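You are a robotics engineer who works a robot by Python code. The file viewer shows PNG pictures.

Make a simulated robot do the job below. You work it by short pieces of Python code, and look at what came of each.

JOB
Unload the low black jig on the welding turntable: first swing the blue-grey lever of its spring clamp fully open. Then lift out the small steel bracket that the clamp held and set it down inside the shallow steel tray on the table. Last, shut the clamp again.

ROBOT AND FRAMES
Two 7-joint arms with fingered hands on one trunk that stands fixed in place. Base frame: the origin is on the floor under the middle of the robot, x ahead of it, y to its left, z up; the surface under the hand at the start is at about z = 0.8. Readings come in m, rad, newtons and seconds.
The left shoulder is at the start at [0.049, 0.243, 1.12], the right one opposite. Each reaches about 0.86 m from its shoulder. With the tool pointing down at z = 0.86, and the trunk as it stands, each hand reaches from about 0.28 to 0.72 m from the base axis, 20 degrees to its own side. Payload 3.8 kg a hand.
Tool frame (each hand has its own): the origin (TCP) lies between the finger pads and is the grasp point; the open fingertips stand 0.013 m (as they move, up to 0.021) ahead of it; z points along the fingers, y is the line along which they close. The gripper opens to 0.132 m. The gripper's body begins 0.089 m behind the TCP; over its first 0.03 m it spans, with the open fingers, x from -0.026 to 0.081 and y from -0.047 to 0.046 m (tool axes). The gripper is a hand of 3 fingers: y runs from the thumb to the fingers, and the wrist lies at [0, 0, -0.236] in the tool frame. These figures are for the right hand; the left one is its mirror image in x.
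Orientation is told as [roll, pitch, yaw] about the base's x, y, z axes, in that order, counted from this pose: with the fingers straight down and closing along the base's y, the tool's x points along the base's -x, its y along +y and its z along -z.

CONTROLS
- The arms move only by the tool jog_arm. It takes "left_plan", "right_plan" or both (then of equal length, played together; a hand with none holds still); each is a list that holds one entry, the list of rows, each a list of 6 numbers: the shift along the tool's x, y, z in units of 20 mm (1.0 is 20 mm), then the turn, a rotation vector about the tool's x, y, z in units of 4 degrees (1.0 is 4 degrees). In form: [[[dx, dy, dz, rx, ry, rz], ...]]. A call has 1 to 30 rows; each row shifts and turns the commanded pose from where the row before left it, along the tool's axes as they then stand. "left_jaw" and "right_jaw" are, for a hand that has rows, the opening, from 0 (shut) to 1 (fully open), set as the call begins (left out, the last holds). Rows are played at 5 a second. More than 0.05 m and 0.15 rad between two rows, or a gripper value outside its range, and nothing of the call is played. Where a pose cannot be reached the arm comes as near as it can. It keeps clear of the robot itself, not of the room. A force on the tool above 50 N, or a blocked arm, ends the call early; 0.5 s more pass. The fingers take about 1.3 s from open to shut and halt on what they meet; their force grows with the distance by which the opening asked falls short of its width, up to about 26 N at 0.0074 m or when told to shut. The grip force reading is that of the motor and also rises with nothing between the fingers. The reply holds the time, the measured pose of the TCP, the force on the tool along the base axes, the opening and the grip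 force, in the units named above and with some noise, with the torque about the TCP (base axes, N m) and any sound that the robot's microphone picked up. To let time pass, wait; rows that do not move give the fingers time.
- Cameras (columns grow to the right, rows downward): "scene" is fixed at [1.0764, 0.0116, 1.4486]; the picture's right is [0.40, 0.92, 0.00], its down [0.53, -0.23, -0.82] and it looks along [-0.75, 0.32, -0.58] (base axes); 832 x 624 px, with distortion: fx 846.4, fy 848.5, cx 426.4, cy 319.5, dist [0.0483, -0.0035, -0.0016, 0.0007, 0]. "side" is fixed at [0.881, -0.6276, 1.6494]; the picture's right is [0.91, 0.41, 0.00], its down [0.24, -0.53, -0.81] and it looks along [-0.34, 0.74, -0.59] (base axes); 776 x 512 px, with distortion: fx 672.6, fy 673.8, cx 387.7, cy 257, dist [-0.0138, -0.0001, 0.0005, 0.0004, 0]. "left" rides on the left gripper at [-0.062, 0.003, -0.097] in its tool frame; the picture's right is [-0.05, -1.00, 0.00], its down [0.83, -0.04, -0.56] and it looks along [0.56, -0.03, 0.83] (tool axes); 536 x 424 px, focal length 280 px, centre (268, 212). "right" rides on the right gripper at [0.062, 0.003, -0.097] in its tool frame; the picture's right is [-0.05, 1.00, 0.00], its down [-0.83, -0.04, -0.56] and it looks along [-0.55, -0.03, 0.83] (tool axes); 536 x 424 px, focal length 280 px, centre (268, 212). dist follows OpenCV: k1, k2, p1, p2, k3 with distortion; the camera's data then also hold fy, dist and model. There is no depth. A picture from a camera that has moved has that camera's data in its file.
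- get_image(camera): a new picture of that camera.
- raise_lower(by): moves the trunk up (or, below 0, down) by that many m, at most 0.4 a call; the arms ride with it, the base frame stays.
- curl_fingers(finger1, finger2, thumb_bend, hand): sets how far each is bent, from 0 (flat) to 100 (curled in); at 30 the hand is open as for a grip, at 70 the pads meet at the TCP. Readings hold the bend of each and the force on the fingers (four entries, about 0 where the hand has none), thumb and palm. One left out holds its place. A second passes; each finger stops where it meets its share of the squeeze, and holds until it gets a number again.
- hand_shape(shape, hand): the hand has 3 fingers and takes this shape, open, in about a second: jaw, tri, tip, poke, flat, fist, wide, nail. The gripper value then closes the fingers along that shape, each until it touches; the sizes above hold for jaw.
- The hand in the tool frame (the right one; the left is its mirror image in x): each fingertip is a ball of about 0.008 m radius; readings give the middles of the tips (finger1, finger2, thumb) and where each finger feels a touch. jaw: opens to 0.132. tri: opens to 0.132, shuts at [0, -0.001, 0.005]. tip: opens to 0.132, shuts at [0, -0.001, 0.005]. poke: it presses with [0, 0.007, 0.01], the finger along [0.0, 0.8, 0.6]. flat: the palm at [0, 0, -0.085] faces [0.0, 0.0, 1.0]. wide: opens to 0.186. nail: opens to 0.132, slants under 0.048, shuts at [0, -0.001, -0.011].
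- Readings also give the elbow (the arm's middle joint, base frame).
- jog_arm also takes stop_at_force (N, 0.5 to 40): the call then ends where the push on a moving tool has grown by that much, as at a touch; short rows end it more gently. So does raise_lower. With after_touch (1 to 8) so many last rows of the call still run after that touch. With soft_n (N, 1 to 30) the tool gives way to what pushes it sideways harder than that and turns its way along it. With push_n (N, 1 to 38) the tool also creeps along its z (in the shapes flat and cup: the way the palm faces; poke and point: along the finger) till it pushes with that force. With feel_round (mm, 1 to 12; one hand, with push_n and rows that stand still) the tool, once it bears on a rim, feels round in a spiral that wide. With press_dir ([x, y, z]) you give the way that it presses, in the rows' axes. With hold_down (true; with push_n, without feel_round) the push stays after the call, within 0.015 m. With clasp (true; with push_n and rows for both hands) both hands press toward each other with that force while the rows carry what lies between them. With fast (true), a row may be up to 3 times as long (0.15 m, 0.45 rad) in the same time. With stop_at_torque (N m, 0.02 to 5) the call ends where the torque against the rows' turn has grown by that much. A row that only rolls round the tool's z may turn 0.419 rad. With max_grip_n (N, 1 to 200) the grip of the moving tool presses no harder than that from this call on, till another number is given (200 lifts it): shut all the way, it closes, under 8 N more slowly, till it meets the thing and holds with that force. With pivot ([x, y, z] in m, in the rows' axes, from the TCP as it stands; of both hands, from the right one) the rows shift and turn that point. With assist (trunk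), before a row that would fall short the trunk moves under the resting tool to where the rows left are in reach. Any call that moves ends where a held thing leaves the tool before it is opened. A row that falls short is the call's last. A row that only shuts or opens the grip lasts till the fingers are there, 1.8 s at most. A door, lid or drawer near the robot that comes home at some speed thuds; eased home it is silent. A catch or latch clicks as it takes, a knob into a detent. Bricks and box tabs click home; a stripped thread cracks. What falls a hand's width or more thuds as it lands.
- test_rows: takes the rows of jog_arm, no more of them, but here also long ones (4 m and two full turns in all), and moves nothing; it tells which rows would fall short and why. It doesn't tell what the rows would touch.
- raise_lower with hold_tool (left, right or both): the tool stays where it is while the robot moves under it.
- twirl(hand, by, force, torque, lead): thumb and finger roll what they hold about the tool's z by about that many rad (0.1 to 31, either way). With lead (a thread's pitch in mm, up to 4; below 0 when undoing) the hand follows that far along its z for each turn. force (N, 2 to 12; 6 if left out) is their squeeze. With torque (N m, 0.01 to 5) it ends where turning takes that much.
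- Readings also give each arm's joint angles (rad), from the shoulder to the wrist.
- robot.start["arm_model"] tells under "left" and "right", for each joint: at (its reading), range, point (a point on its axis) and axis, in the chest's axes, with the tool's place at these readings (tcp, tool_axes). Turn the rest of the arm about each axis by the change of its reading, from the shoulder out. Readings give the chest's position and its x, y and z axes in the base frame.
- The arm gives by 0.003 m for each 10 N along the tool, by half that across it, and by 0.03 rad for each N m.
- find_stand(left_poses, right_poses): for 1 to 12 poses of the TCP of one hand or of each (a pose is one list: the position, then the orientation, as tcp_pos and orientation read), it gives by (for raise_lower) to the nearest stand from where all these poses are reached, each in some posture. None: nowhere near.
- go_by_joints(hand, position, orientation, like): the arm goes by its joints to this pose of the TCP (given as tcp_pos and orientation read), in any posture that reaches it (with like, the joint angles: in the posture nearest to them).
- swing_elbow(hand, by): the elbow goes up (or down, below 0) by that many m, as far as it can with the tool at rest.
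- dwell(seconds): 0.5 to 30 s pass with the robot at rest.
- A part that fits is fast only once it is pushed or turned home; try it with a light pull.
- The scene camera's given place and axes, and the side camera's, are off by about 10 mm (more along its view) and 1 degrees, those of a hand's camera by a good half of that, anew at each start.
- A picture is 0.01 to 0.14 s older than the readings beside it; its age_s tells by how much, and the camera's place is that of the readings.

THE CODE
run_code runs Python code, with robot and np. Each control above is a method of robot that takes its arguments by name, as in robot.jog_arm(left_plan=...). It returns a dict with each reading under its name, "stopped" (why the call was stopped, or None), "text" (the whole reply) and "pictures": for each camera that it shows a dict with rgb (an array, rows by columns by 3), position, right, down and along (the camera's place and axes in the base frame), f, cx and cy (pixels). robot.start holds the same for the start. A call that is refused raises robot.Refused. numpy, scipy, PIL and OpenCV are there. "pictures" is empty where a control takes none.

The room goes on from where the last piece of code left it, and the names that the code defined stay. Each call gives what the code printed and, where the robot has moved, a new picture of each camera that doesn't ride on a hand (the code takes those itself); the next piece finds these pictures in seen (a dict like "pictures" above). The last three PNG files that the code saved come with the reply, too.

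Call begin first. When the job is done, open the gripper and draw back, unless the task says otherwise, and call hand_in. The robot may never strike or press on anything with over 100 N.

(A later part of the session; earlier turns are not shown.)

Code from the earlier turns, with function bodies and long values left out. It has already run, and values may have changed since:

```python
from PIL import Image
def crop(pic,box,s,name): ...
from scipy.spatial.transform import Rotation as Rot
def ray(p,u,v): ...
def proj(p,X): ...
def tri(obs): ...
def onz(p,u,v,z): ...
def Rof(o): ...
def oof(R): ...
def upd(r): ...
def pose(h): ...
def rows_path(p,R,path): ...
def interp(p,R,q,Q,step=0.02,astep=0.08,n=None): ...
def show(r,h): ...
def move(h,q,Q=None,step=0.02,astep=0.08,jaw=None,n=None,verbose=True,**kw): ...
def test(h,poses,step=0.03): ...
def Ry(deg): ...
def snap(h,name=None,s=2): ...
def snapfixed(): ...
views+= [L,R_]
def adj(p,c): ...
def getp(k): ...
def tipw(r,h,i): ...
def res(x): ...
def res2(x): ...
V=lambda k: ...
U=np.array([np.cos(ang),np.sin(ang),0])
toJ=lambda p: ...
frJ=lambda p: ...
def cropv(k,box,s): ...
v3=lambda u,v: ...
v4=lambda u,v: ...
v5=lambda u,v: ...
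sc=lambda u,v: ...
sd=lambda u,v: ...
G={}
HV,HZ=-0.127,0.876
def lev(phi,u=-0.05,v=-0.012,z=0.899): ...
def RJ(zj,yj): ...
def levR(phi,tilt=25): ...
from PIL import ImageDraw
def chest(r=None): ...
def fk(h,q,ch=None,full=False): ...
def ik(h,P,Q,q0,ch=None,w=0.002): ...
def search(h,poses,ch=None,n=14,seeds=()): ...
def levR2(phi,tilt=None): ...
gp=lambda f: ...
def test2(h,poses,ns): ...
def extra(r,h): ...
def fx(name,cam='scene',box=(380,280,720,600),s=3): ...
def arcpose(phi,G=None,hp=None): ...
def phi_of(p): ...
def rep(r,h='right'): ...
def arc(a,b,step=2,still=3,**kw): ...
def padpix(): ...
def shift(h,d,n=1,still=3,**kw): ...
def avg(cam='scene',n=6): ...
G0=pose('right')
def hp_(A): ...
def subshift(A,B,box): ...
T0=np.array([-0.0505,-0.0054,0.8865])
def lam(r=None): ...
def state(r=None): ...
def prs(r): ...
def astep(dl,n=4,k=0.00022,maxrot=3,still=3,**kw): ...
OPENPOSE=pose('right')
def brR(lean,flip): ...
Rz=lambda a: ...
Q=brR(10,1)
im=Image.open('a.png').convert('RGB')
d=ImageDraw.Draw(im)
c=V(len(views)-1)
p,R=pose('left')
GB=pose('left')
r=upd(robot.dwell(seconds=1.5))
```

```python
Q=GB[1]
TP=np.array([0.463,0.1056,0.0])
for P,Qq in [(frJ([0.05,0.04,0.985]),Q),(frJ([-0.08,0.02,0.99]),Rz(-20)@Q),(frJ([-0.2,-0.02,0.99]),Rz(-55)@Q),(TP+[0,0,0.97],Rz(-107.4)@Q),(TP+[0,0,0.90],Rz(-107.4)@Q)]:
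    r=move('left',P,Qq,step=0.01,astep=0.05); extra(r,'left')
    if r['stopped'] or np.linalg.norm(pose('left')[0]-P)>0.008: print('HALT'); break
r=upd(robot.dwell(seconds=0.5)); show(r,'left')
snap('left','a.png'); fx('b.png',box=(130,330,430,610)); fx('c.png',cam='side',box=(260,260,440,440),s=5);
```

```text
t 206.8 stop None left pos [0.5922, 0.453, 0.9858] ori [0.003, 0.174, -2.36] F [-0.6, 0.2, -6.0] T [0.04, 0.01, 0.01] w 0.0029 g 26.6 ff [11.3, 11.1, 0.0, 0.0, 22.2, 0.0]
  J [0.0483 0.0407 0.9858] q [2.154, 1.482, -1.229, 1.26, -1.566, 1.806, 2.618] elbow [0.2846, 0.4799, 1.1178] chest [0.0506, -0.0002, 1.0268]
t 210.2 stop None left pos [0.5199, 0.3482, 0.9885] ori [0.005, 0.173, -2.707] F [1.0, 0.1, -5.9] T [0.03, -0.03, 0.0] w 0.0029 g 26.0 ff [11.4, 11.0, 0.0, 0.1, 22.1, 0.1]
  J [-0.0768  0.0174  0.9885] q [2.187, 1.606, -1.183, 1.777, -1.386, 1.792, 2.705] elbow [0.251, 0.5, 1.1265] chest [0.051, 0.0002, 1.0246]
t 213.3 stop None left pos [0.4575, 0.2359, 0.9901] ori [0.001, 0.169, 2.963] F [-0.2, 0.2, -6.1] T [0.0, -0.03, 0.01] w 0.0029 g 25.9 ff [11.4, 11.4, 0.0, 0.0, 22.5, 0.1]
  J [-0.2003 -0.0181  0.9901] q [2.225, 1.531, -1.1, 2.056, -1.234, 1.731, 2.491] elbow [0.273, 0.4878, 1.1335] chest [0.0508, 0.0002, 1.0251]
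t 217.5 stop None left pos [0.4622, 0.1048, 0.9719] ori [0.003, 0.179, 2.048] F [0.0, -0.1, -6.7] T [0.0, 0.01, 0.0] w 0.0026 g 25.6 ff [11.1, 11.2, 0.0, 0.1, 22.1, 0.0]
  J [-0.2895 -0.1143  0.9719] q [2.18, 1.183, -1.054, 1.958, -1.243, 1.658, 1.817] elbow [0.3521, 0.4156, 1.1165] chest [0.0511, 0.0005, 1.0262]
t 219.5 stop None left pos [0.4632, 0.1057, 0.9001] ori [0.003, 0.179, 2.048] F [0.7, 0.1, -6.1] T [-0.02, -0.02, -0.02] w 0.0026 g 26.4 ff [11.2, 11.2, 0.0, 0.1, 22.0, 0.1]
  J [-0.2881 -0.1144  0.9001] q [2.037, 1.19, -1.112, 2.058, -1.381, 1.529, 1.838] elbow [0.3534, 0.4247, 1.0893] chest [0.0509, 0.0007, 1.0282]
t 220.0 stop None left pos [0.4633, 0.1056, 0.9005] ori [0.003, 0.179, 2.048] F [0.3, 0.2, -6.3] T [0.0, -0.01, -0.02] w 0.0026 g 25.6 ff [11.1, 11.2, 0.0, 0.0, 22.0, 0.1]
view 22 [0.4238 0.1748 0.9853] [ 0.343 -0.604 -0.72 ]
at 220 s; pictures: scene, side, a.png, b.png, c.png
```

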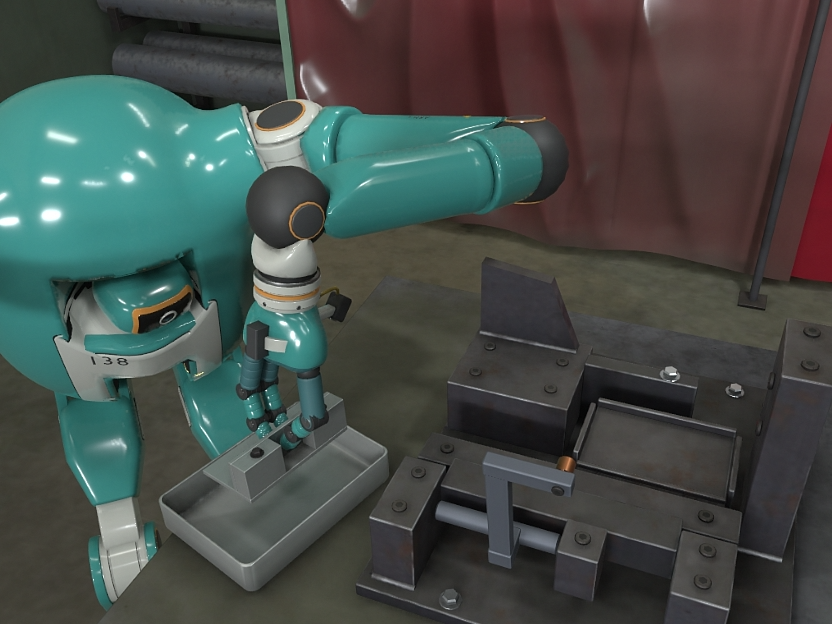

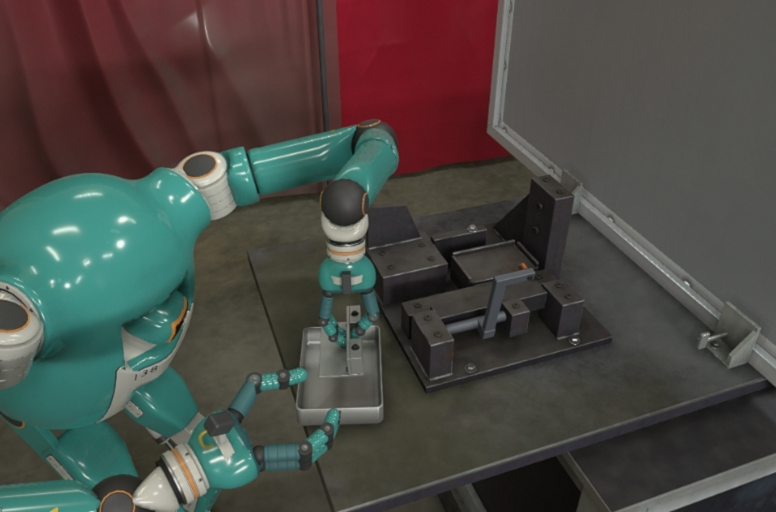

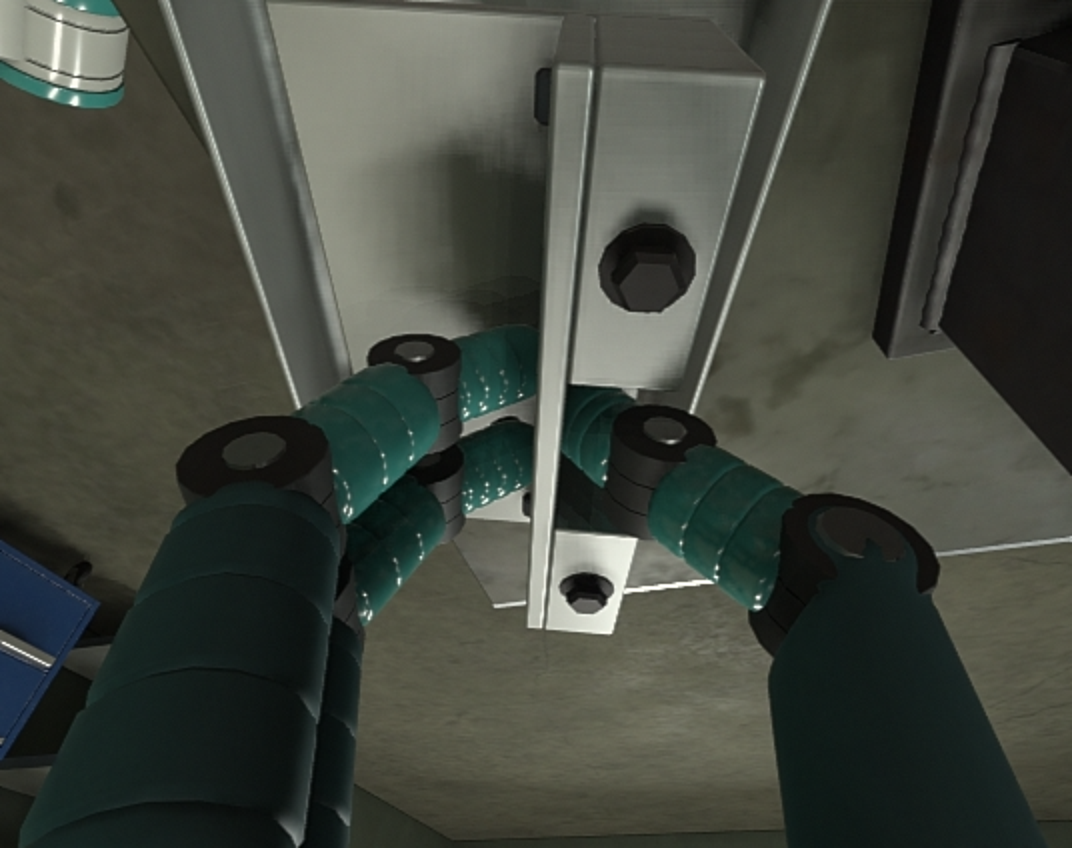

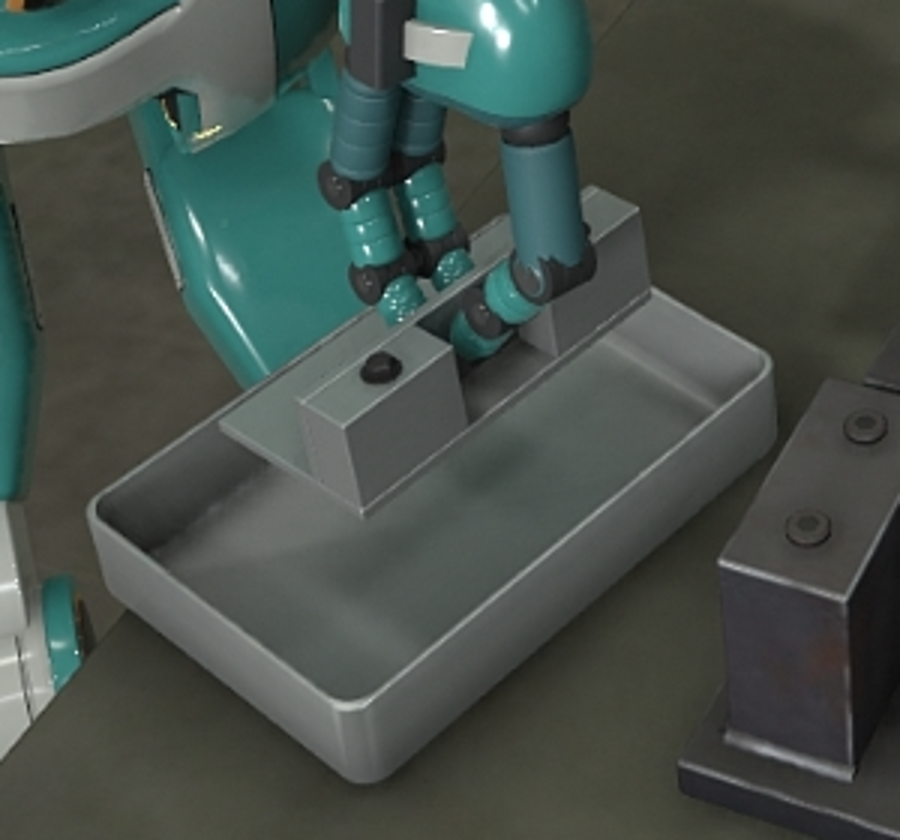

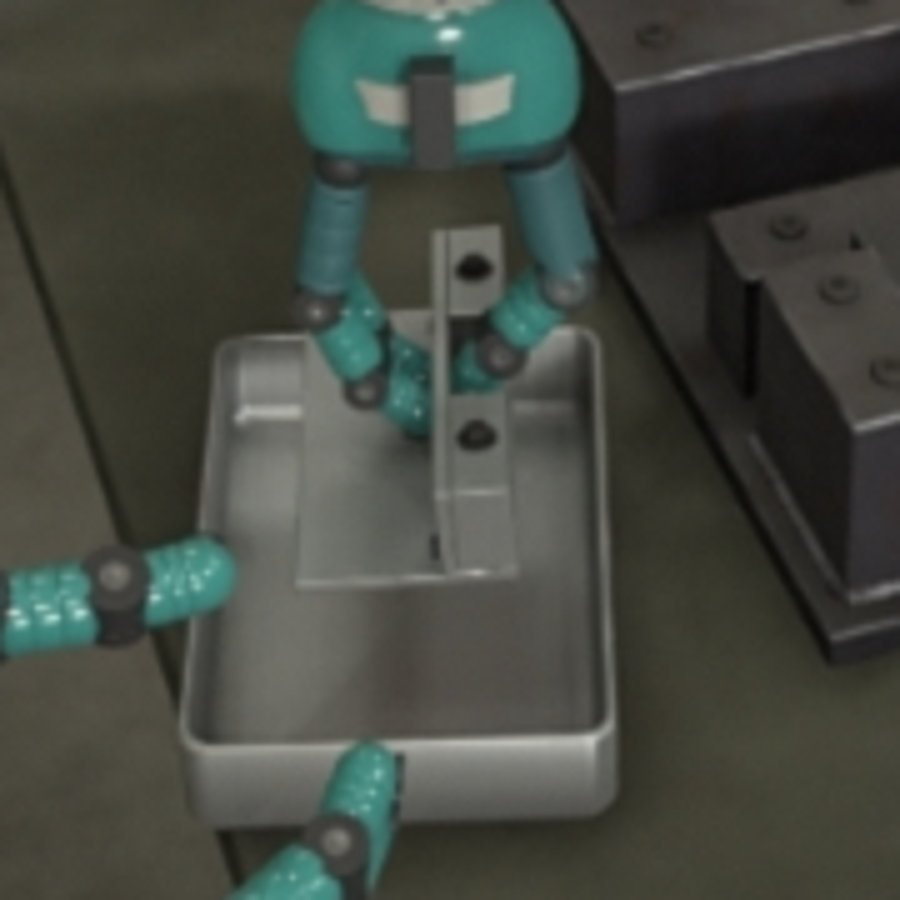

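```python
r=shift('left',[0,0,-0.055],n=11,stop_at_force=3); show(r,'left'); extra(r,'left')
if not r['stopped']:
    r=shift('left',[0,0,-0.024],n=20,still=0,stop_at_force=3); show(r,'left'); extra(r,'left')
r=upd(robot.dwell(seconds=0.7)); show(r,'left')
for i in range(8):
    if r.get('left_mean force',r['left_ft_force'])[2]>-0.7: break
    r=shift('left',[0,0,-0.0008],n=2); show(r,'left'); print(r['left_mean force'])
snap('left','a.png'); fx('b.png',box=(130,330,430,610)); fx('c.png',cam='side',box=(260,260,440,440),s=5);
```

```text
t 223.0 stop None left pos [0.4633, 0.1056, 0.8446] ori [0.003, 0.179, 2.048] F [0.0, 0.4, -6.5] T [0.0, 0.01, 0.01] w 0.0026 g 25.7 ff [11.1, 11.2, 0.0, 0.1, 22.0, 0.1]
  J [-0.2881 -0.1145  0.8446] q [1.932, 1.178, -1.157, 2.094, -1.499, 1.447, 1.847] elbow [0.3551, 0.4272, 1.059] chest [0.0509, 0.0007, 1.0282]
t 226.2 stop stopped in row 13 (left hand): the force on the tool changed by as much as was asked; the commanded pose now lies on the row's line, as far along as the tool got left pos [0.4628, 0.1055, 0.8324] ori [0.005, 0.179, 2.048] F [-0.4, 0.2, -5.4] T [0.01, 0.0, 0.0] w 0.0024 g 25.8 ff [11.5, 11.2, 0.1, 0.1, 22.4, 0.1]
  J [-0.2886 -0.1143  0.8324] q [1.908, 1.173, -1.168, 2.101, -1.527, 1.431, 1.85] elbow [0.3568, 0.4282, 1.0532] chest [0.0508, 0.0007, 1.0282]
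  >> stopped in row 13 (left hand): the force on the tool changed by as much as was asked; the commanded pose now lies on the row's line, as far along as the tool got
t 226.9 stop None left pos [0.463, 0.1055, 0.8325] ori [0.003, 0.179, 2.048] F [-0.3, -0.2, -5.8] T [-0.02, 0.06, 0.01] w 0.0024 g 26.0 ff [11.2, 11.3, 0.0, 0.0, 22.4, 0.0]
t 228.0 stop None left pos [0.4624, 0.1057, 0.8323] ori [0.003, 0.179, 2.048] F [1.9, -0.9, -2.7] T [-0.01, 0.0, -0.01] w 0.0024 g 25.5 ff [11.3, 11.1, 0.1, 0.0, 22.9, 0.0]
[0.48, 0.12, -3.63]
t 229.1 stop None left pos [0.4625, 0.1057, 0.8322] ori [0.003, 0.179, 2.048] F [0.2, 1.0, -0.2] T [-0.02, 0.03, -0.01] w 0.0024 g 26.1 ff [11.7, 11.3, 0.1, 0.0, 23.0, 0.1]
[0.0, -0.09, -0.88]
t 230.2 stop None left pos [0.4625, 0.1057, 0.832] ori [0.003, 0.179, 2.048] F [0.4, 0.0, 2.3] T [0.0, 0.03, 0.0] w 0.0026 g 25.8 ff [12.0, 11.6, 0.0, 0.0, 23.6, 0.0]
[-0.45, 0.17, 2.18]
view 23 [0.4238 0.1749 0.9165] [ 0.342 -0.604 -0.72 ]
at 230 s; pictures: scene, side, a.png, b.png, c.png
```

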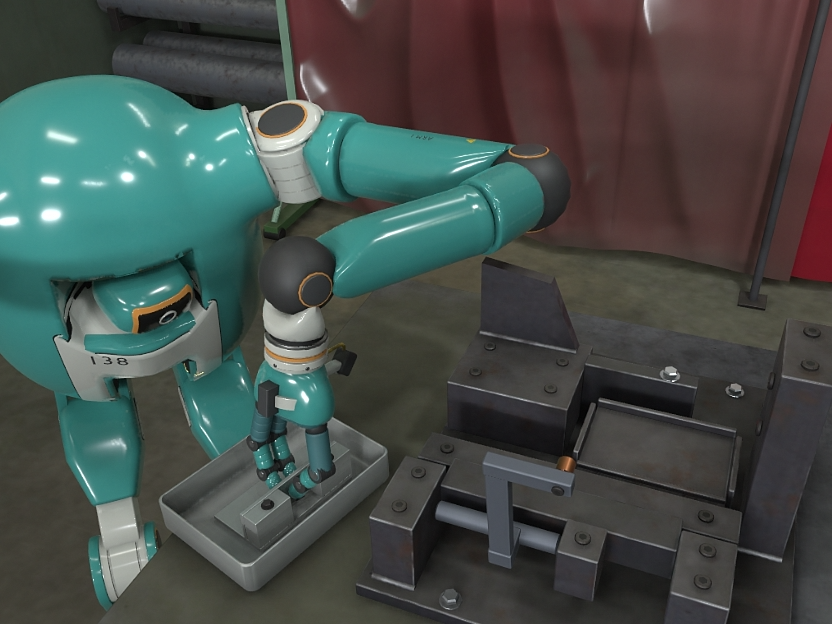

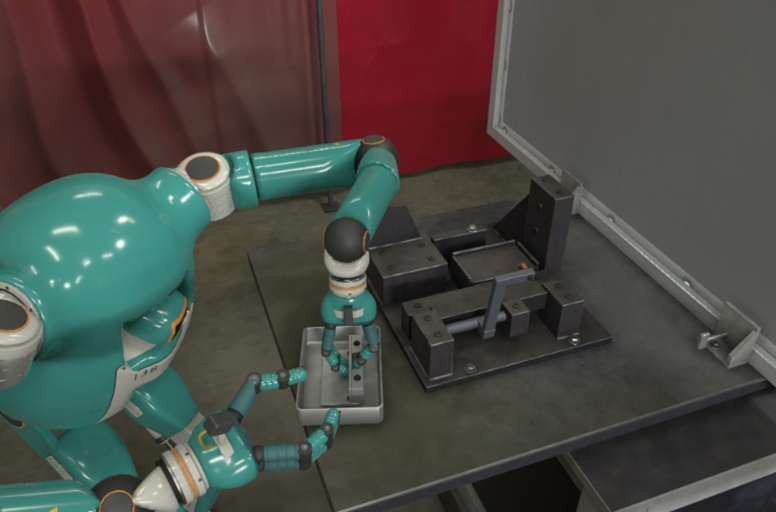

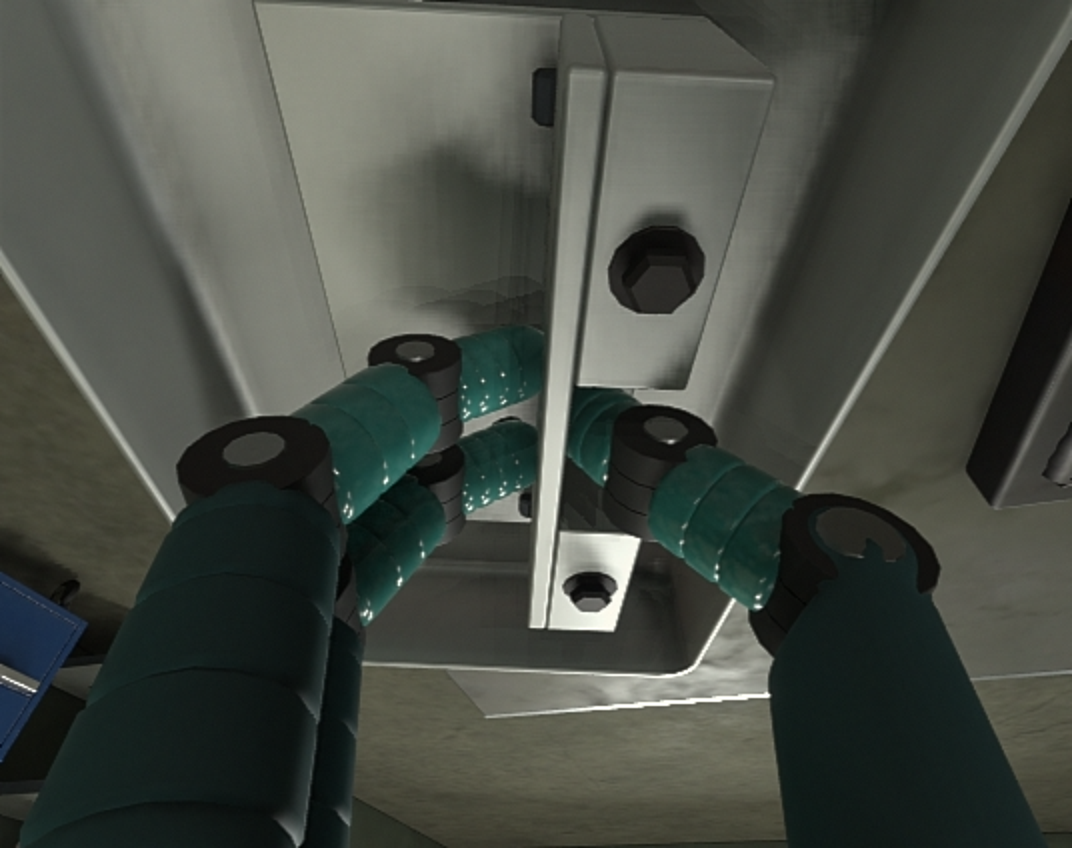

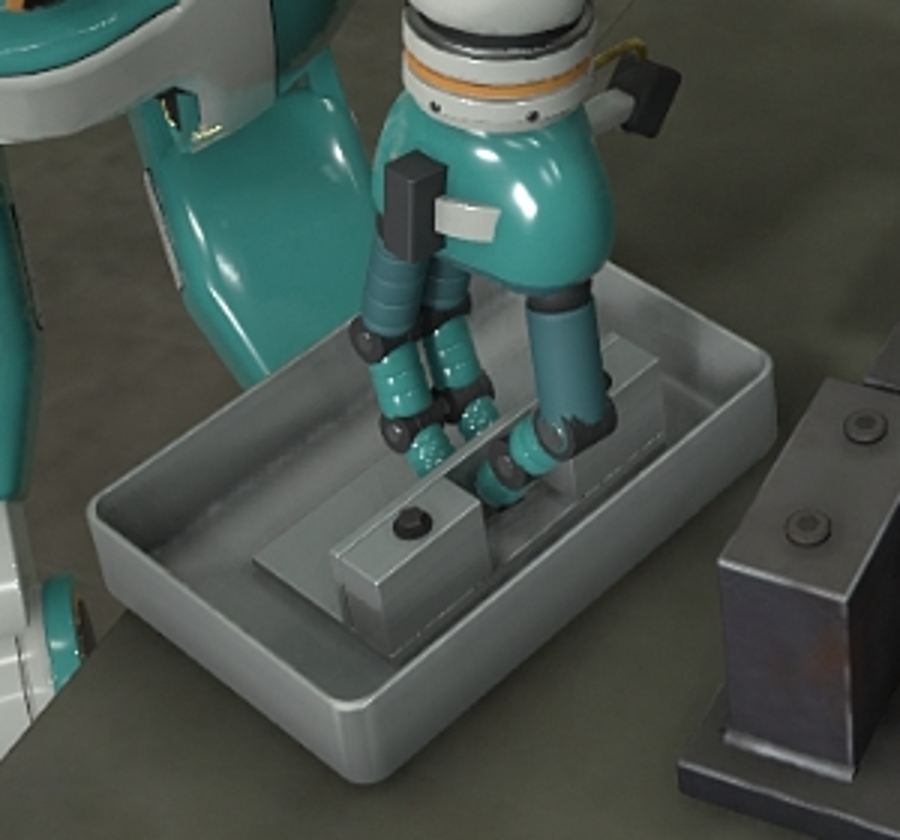

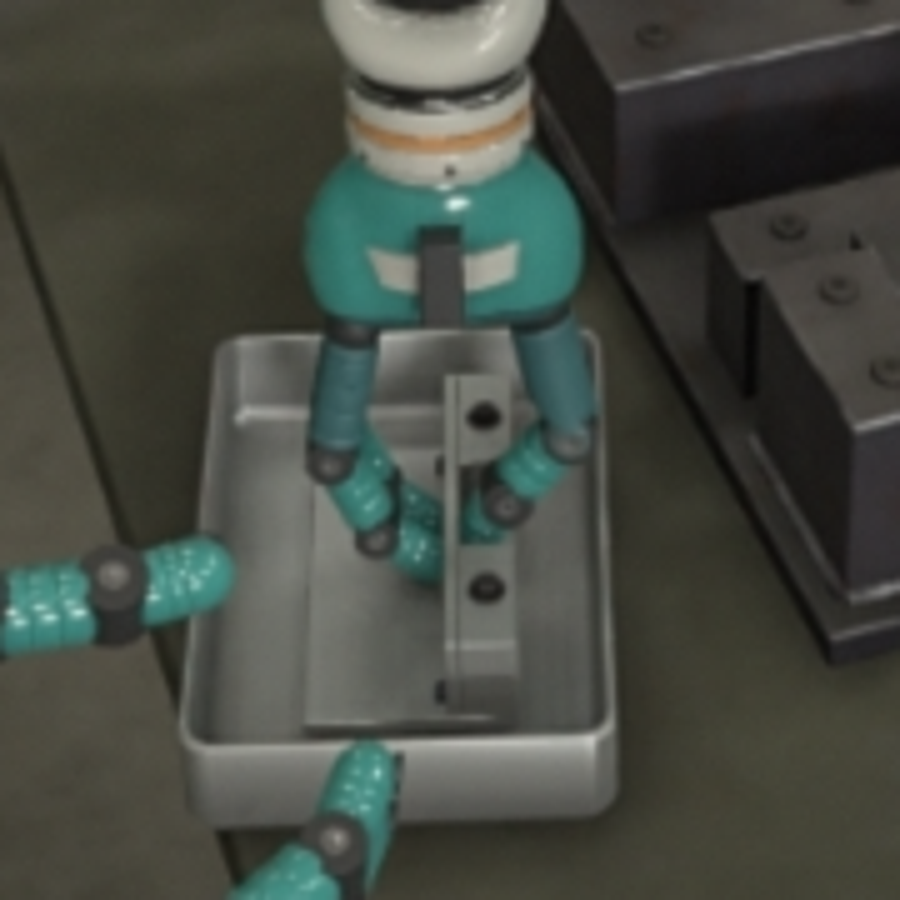

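```python
r=upd(robot.jog_arm(left_plan=[[[0]*6]*6],left_jaw=0.2)); show(r,'left')
r=shift('left',[0,0,0.04],n=8,still=0,stop_at_force=3); show(r,'left')
if not r['stopped']:
    p,R=pose('left')
    r=move('left',p+[0,0,0.13],R); extra(r,'left')
    snap('left','a.png')
    Ql=Rz(-60)@brR(20,1)
    test2('left',[([0.44,0.28,1.08],Rz(-80)@brR(15,1)),([0.38,0.52,1.10],Ql)],[8,8])
fx('b.png',box=(130,330,430,610));
```

```text
t 233.2 stop None left pos [0.4613, 0.1061, 0.8326] ori [0.002, 0.179, 2.048] F [0.3, 0.1, 0.7] T [-0.01, 0.05, 0.02] w 0.0281 g 0.0 ff [0.0, 0.0, 0.0, 0.1, 0.0, 0.0]
t 235.2 stop None left pos [0.4614, 0.1054, 0.8675] ori [0.002, 0.179, 2.048] F [-1.2, -0.2, 0.1] T [0.01, -0.01, -0.04] w 0.0282 g 0.0 ff [0.0, 0.0, 0.1, 0.1, 0.0, 0.0]
t 237.0 stop None left pos [0.4629, 0.1069, 0.9985] ori [0.003, 0.179, 2.048] F [0.4, 0.4, -0.3] T [0.02, -0.02, 0.03] w 0.0282 g 0.1 ff [0.1, 0.0, 0.0, 0.1, 0.0, 0.0]
  J [-0.2875 -0.1133  0.9985] q [2.211, 1.169, -1.021, 1.908, -1.211, 1.716, 1.808] elbow [0.3535, 0.4077, 1.1285] chest [0.0511, 0.0, 1.0275]
view 24 [0.4231 0.1759 1.084 ] [ 0.343 -0.603 -0.72 ]
every row is in reach
left fingertips at the last pose, as now bent (base frame): [[0.366, 0.501, 1.093], [0.388, 0.495, 1.101], [0.388, 0.54, 1.098]]
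at 237 s; pictures: scene, side, a.png, b.png
```

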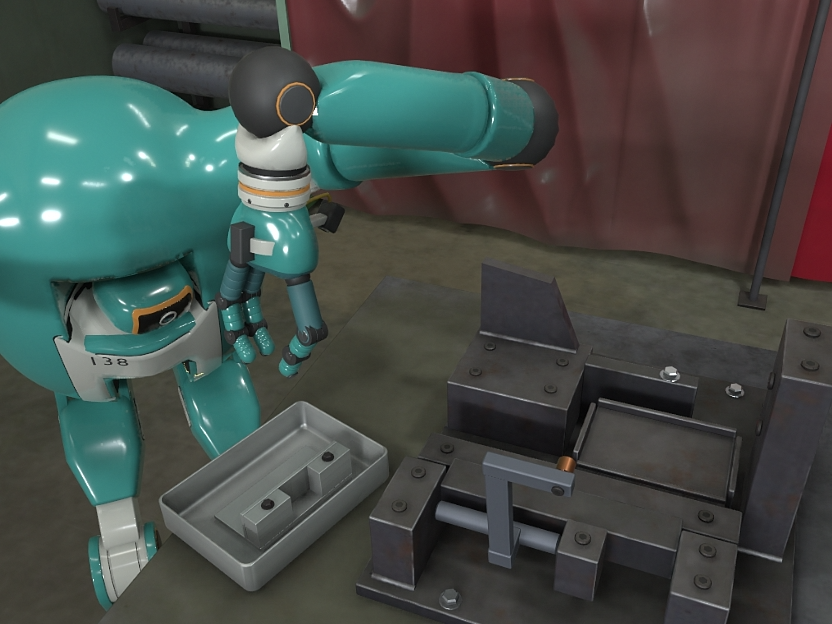

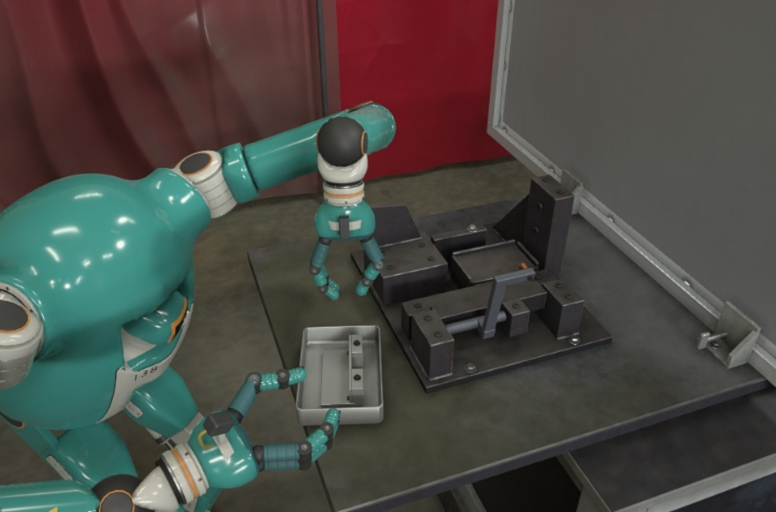

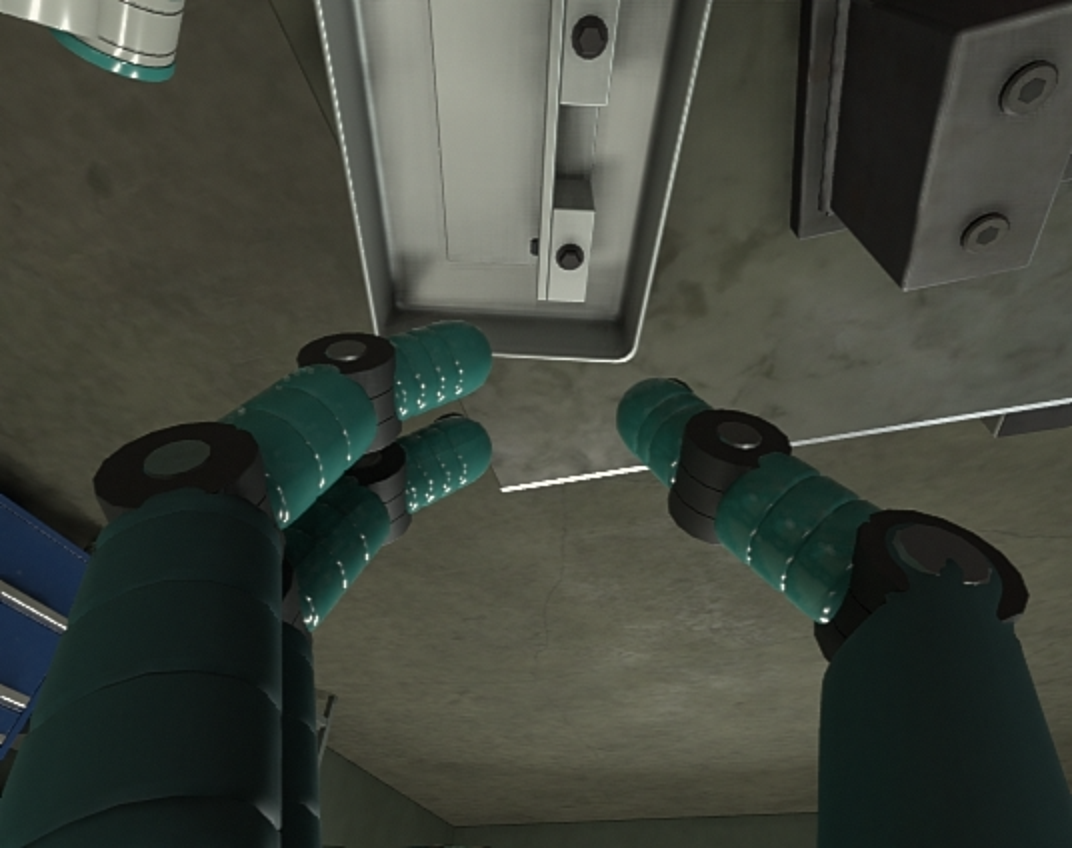

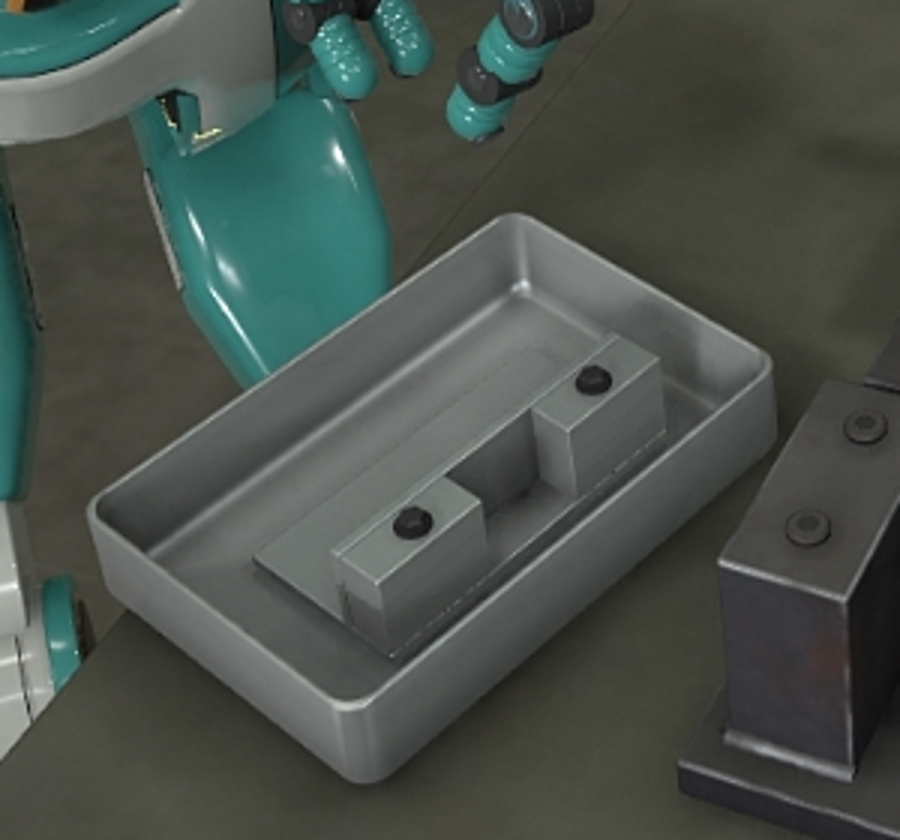

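```python
r=move('left',[0.44,0.28,1.08],Rz(-80)@brR(15,1)); r=move('left',[0.38,0.52,1.10],Ql); extra(r,'left')
a0=np.arctan2(T0[2]-HZ,T0[1]-HV)+np.radians(101.7)
th=frJ([-0.0500,HV+0.1240*np.cos(a0),HZ+0.1240*np.sin(a0)])
RG=Rot.from_rotvec(U*np.radians(101)).as_matrix()@G0[1]
PG=th-RG@np.array([0,-0.0145,0.004])
print(toJ(PG),toJ(OPENPOSE[0]))
pre=PG-U*0.05
pre2=pre-RG[:,2]*0.05+np.array([0,0,0.03])
test2('right',[(pre2,RG),(pre,RG),(PG,RG)],[12,3,3])
r=move('right',pre2,RG,jaw=0.38); extra(r,'right')
r=move('right',pre,RG,step=0.01,stop_at_force=4); extra(r,'right')
r=upd(robot.dwell(seconds=0.5))
snap('right','a.png'); fx('c.png',box=(340,320,680,624));
```

```text
t 239.7 stop None left pos [0.4407, 0.2777, 1.0822] ori [0.002, 0.262, 2.526] F [-0.8, 0.2, -0.7] T [0.01, 0.0, -0.05] w 0.0282 g 0.0 ff [0.0, 0.1, 0.0, 0.0, 0.0, 0.0]
t 242.7 stop None left pos [0.3788, 0.5205, 1.1023] ori [-0.009, 0.349, 2.878] F [0.8, 0.0, 0.1] T [-0.01, -0.02, -0.01] w 0.0282 g 0.1 ff [0.0, 0.1, 0.1, 0.0, 0.1, 0.0]
  J [-0.0553  0.2391  1.1023] q [2.168, 2.168, -0.965, 1.637, -1.173, 1.904, 1.459] elbow [0.0744, 0.5451, 1.1319] chest [0.0511, 0.0, 1.0279]
[-0.0494 -0.1773  0.9919] [-0.0487 -0.1878  0.9903]
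every row is in reach
right fingertips at the last pose, as now bent (base frame): [[0.712, 0.216, 0.997], [0.709, 0.219, 0.974], [0.647, 0.25, 0.999]]
t 246.4 stop None right pos [0.617, 0.1509, 1.0191] ori [-1.852, 1.381, 2.38] F [0.3, -0.1, -0.1] T [0.0, -0.01, 0.0] w 0.0506 g 0.0 ff [0.0, 0.1, 0.1, 0.1, 0.0, 0.0]
  J [-0.1472 -0.1909  1.0191] q [1.635, 0.696, -0.869, 1.721, 0.639, -0.288, 2.36] elbow [0.3926, -0.3257, 0.9303] chest [0.0505, -0.0005, 1.0287]
t 249.1 stop None right pos [0.6409, 0.1927, 0.9904] ori [-1.852, 1.379, 2.38] F [-0.1, 0.0, -0.6] T [0.01, 0.03, 0.02] w 0.0506 g 0.1 ff [0.1, 0.0, 0.0, 0.1, 0.1, 0.0]
  J [-0.1008 -0.1781  0.9904] q [1.669, 0.557, -0.92, 1.517, 0.625, -0.204, 2.306] elbow [0.3972, -0.2779, 0.9214] chest [0.0506, -0.0004, 1.0287]
view 25 [0.6077 0.0971 1.0459] [ 0.286  0.82  -0.496]
at 250 s; pictures: scene, side, a.png, c.png
```

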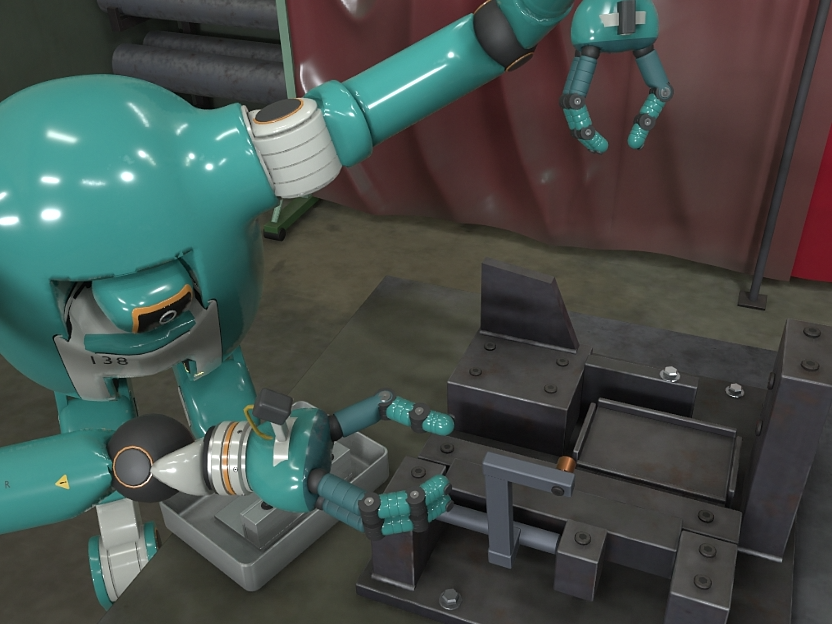

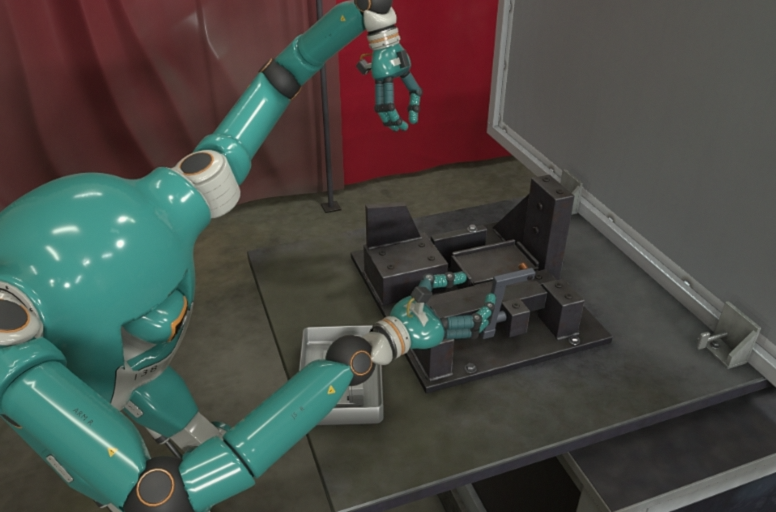

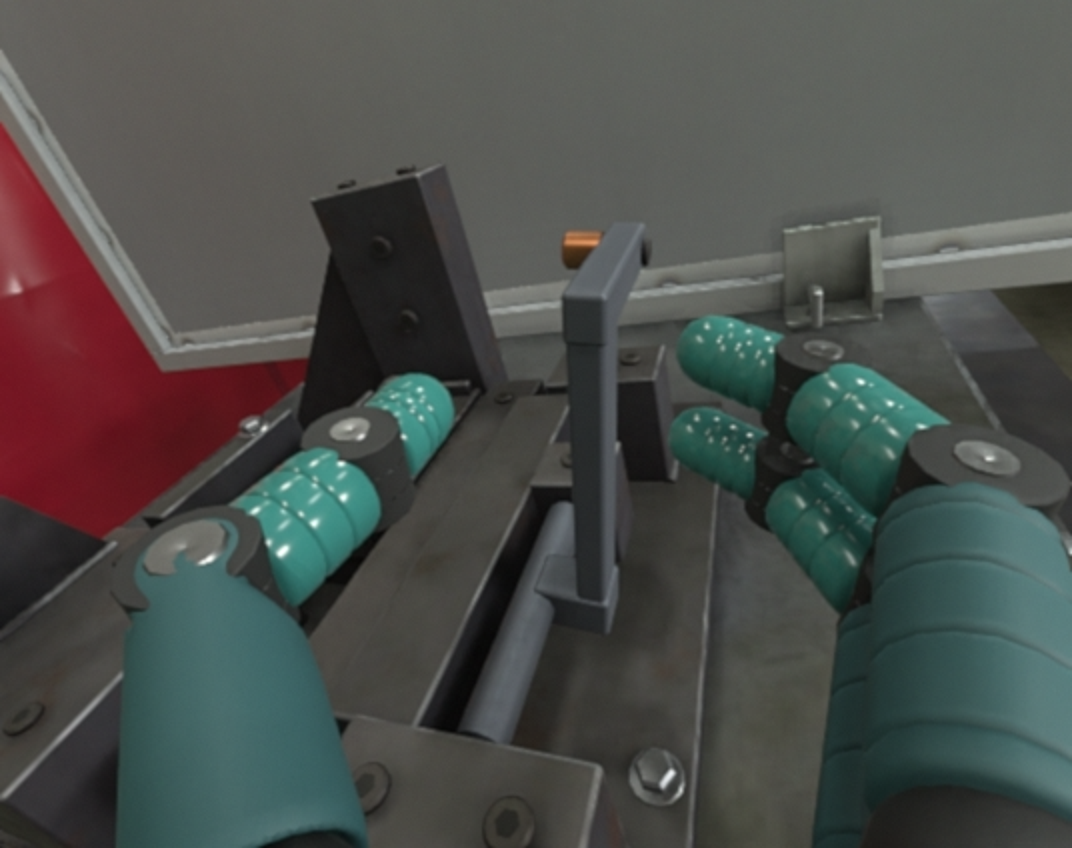

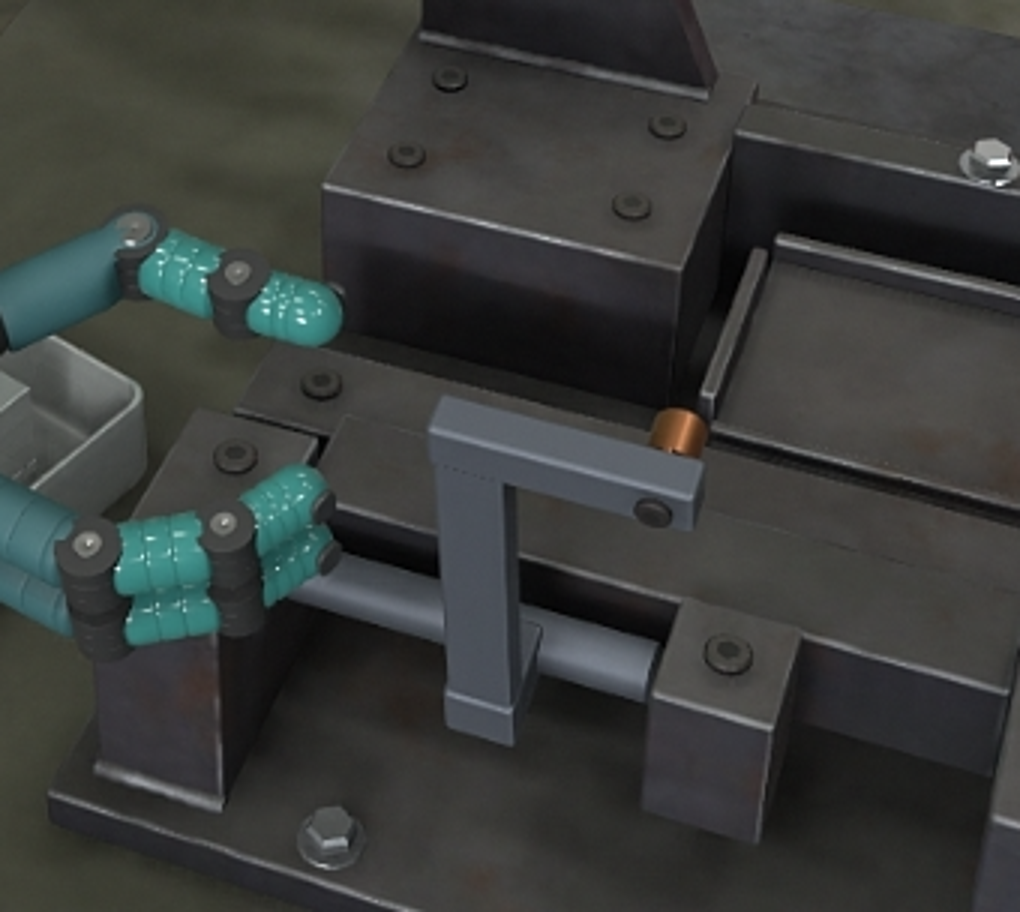

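```python
r=upd(robot.swing_elbow(hand='right',by=0.05)); extra(r,'right')
r=move('right',PG+U*0.0005,RG,step=0.006,stop_at_force=3); extra(r,'right')
if not r['stopped']:
    r=upd(robot.jog_arm(right_plan=[[[0]*6]*8],right_jaw=0.0,max_grip_n=200)); prs(r)
    print([toJ(tipw(r,'right',i)).round(4) for i in range(3)])
snap('right','a.png'); fx('c.png',box=(340,320,680,624));
```

```text
J [-0.0995 -0.1798  0.9916] q [1.749, 0.607, -1.049, 1.517, 0.218, -0.162, 2.819] elbow [0.4047, -0.2867, 0.9491] chest [0.0506, -0.0004, 1.0286]
t 253.3 stop None right pos [0.6752, 0.2302, 0.9926] ori [-1.871, 1.373, 2.363] F [0.5, 0.3, -0.1] T [-0.02, 0.01, -0.01] w 0.0506 g 0.1 ff [0.0, 0.0, 0.1, 0.1, 0.0, 0.0]
  J [-0.0501 -0.1758  0.9926] q [1.836, 0.475, -1.093, 1.251, 0.257, -0.049, 2.801] elbow [0.4127, -0.2349, 0.9642] chest [0.0506, -0.0005, 1.0286]
t256.4 lam 101.3 rad 0.1242 u -0.0515 rot [101.3  -0.2  -0. ] Ft -0.1 Fr -0.0 Fu 0.3 T [-0.02  0.04 -0.14] w 0.0119 ff [11.6, 10.1, 22.1] bend [68.0, 68.0, 66.0] stop None elb [0.4135, -0.233, 0.9631]
[array([-0.042 , -0.1864,  1.0022]), array([-0.0426, -0.1823,  0.9786]), array([-0.0515, -0.1617,  0.9952])]
view 26 [0.6422 0.1349 1.0474] [ 0.286  0.824 -0.49 ]
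at 256 s; pictures: scene, side, a.png, c.png
```

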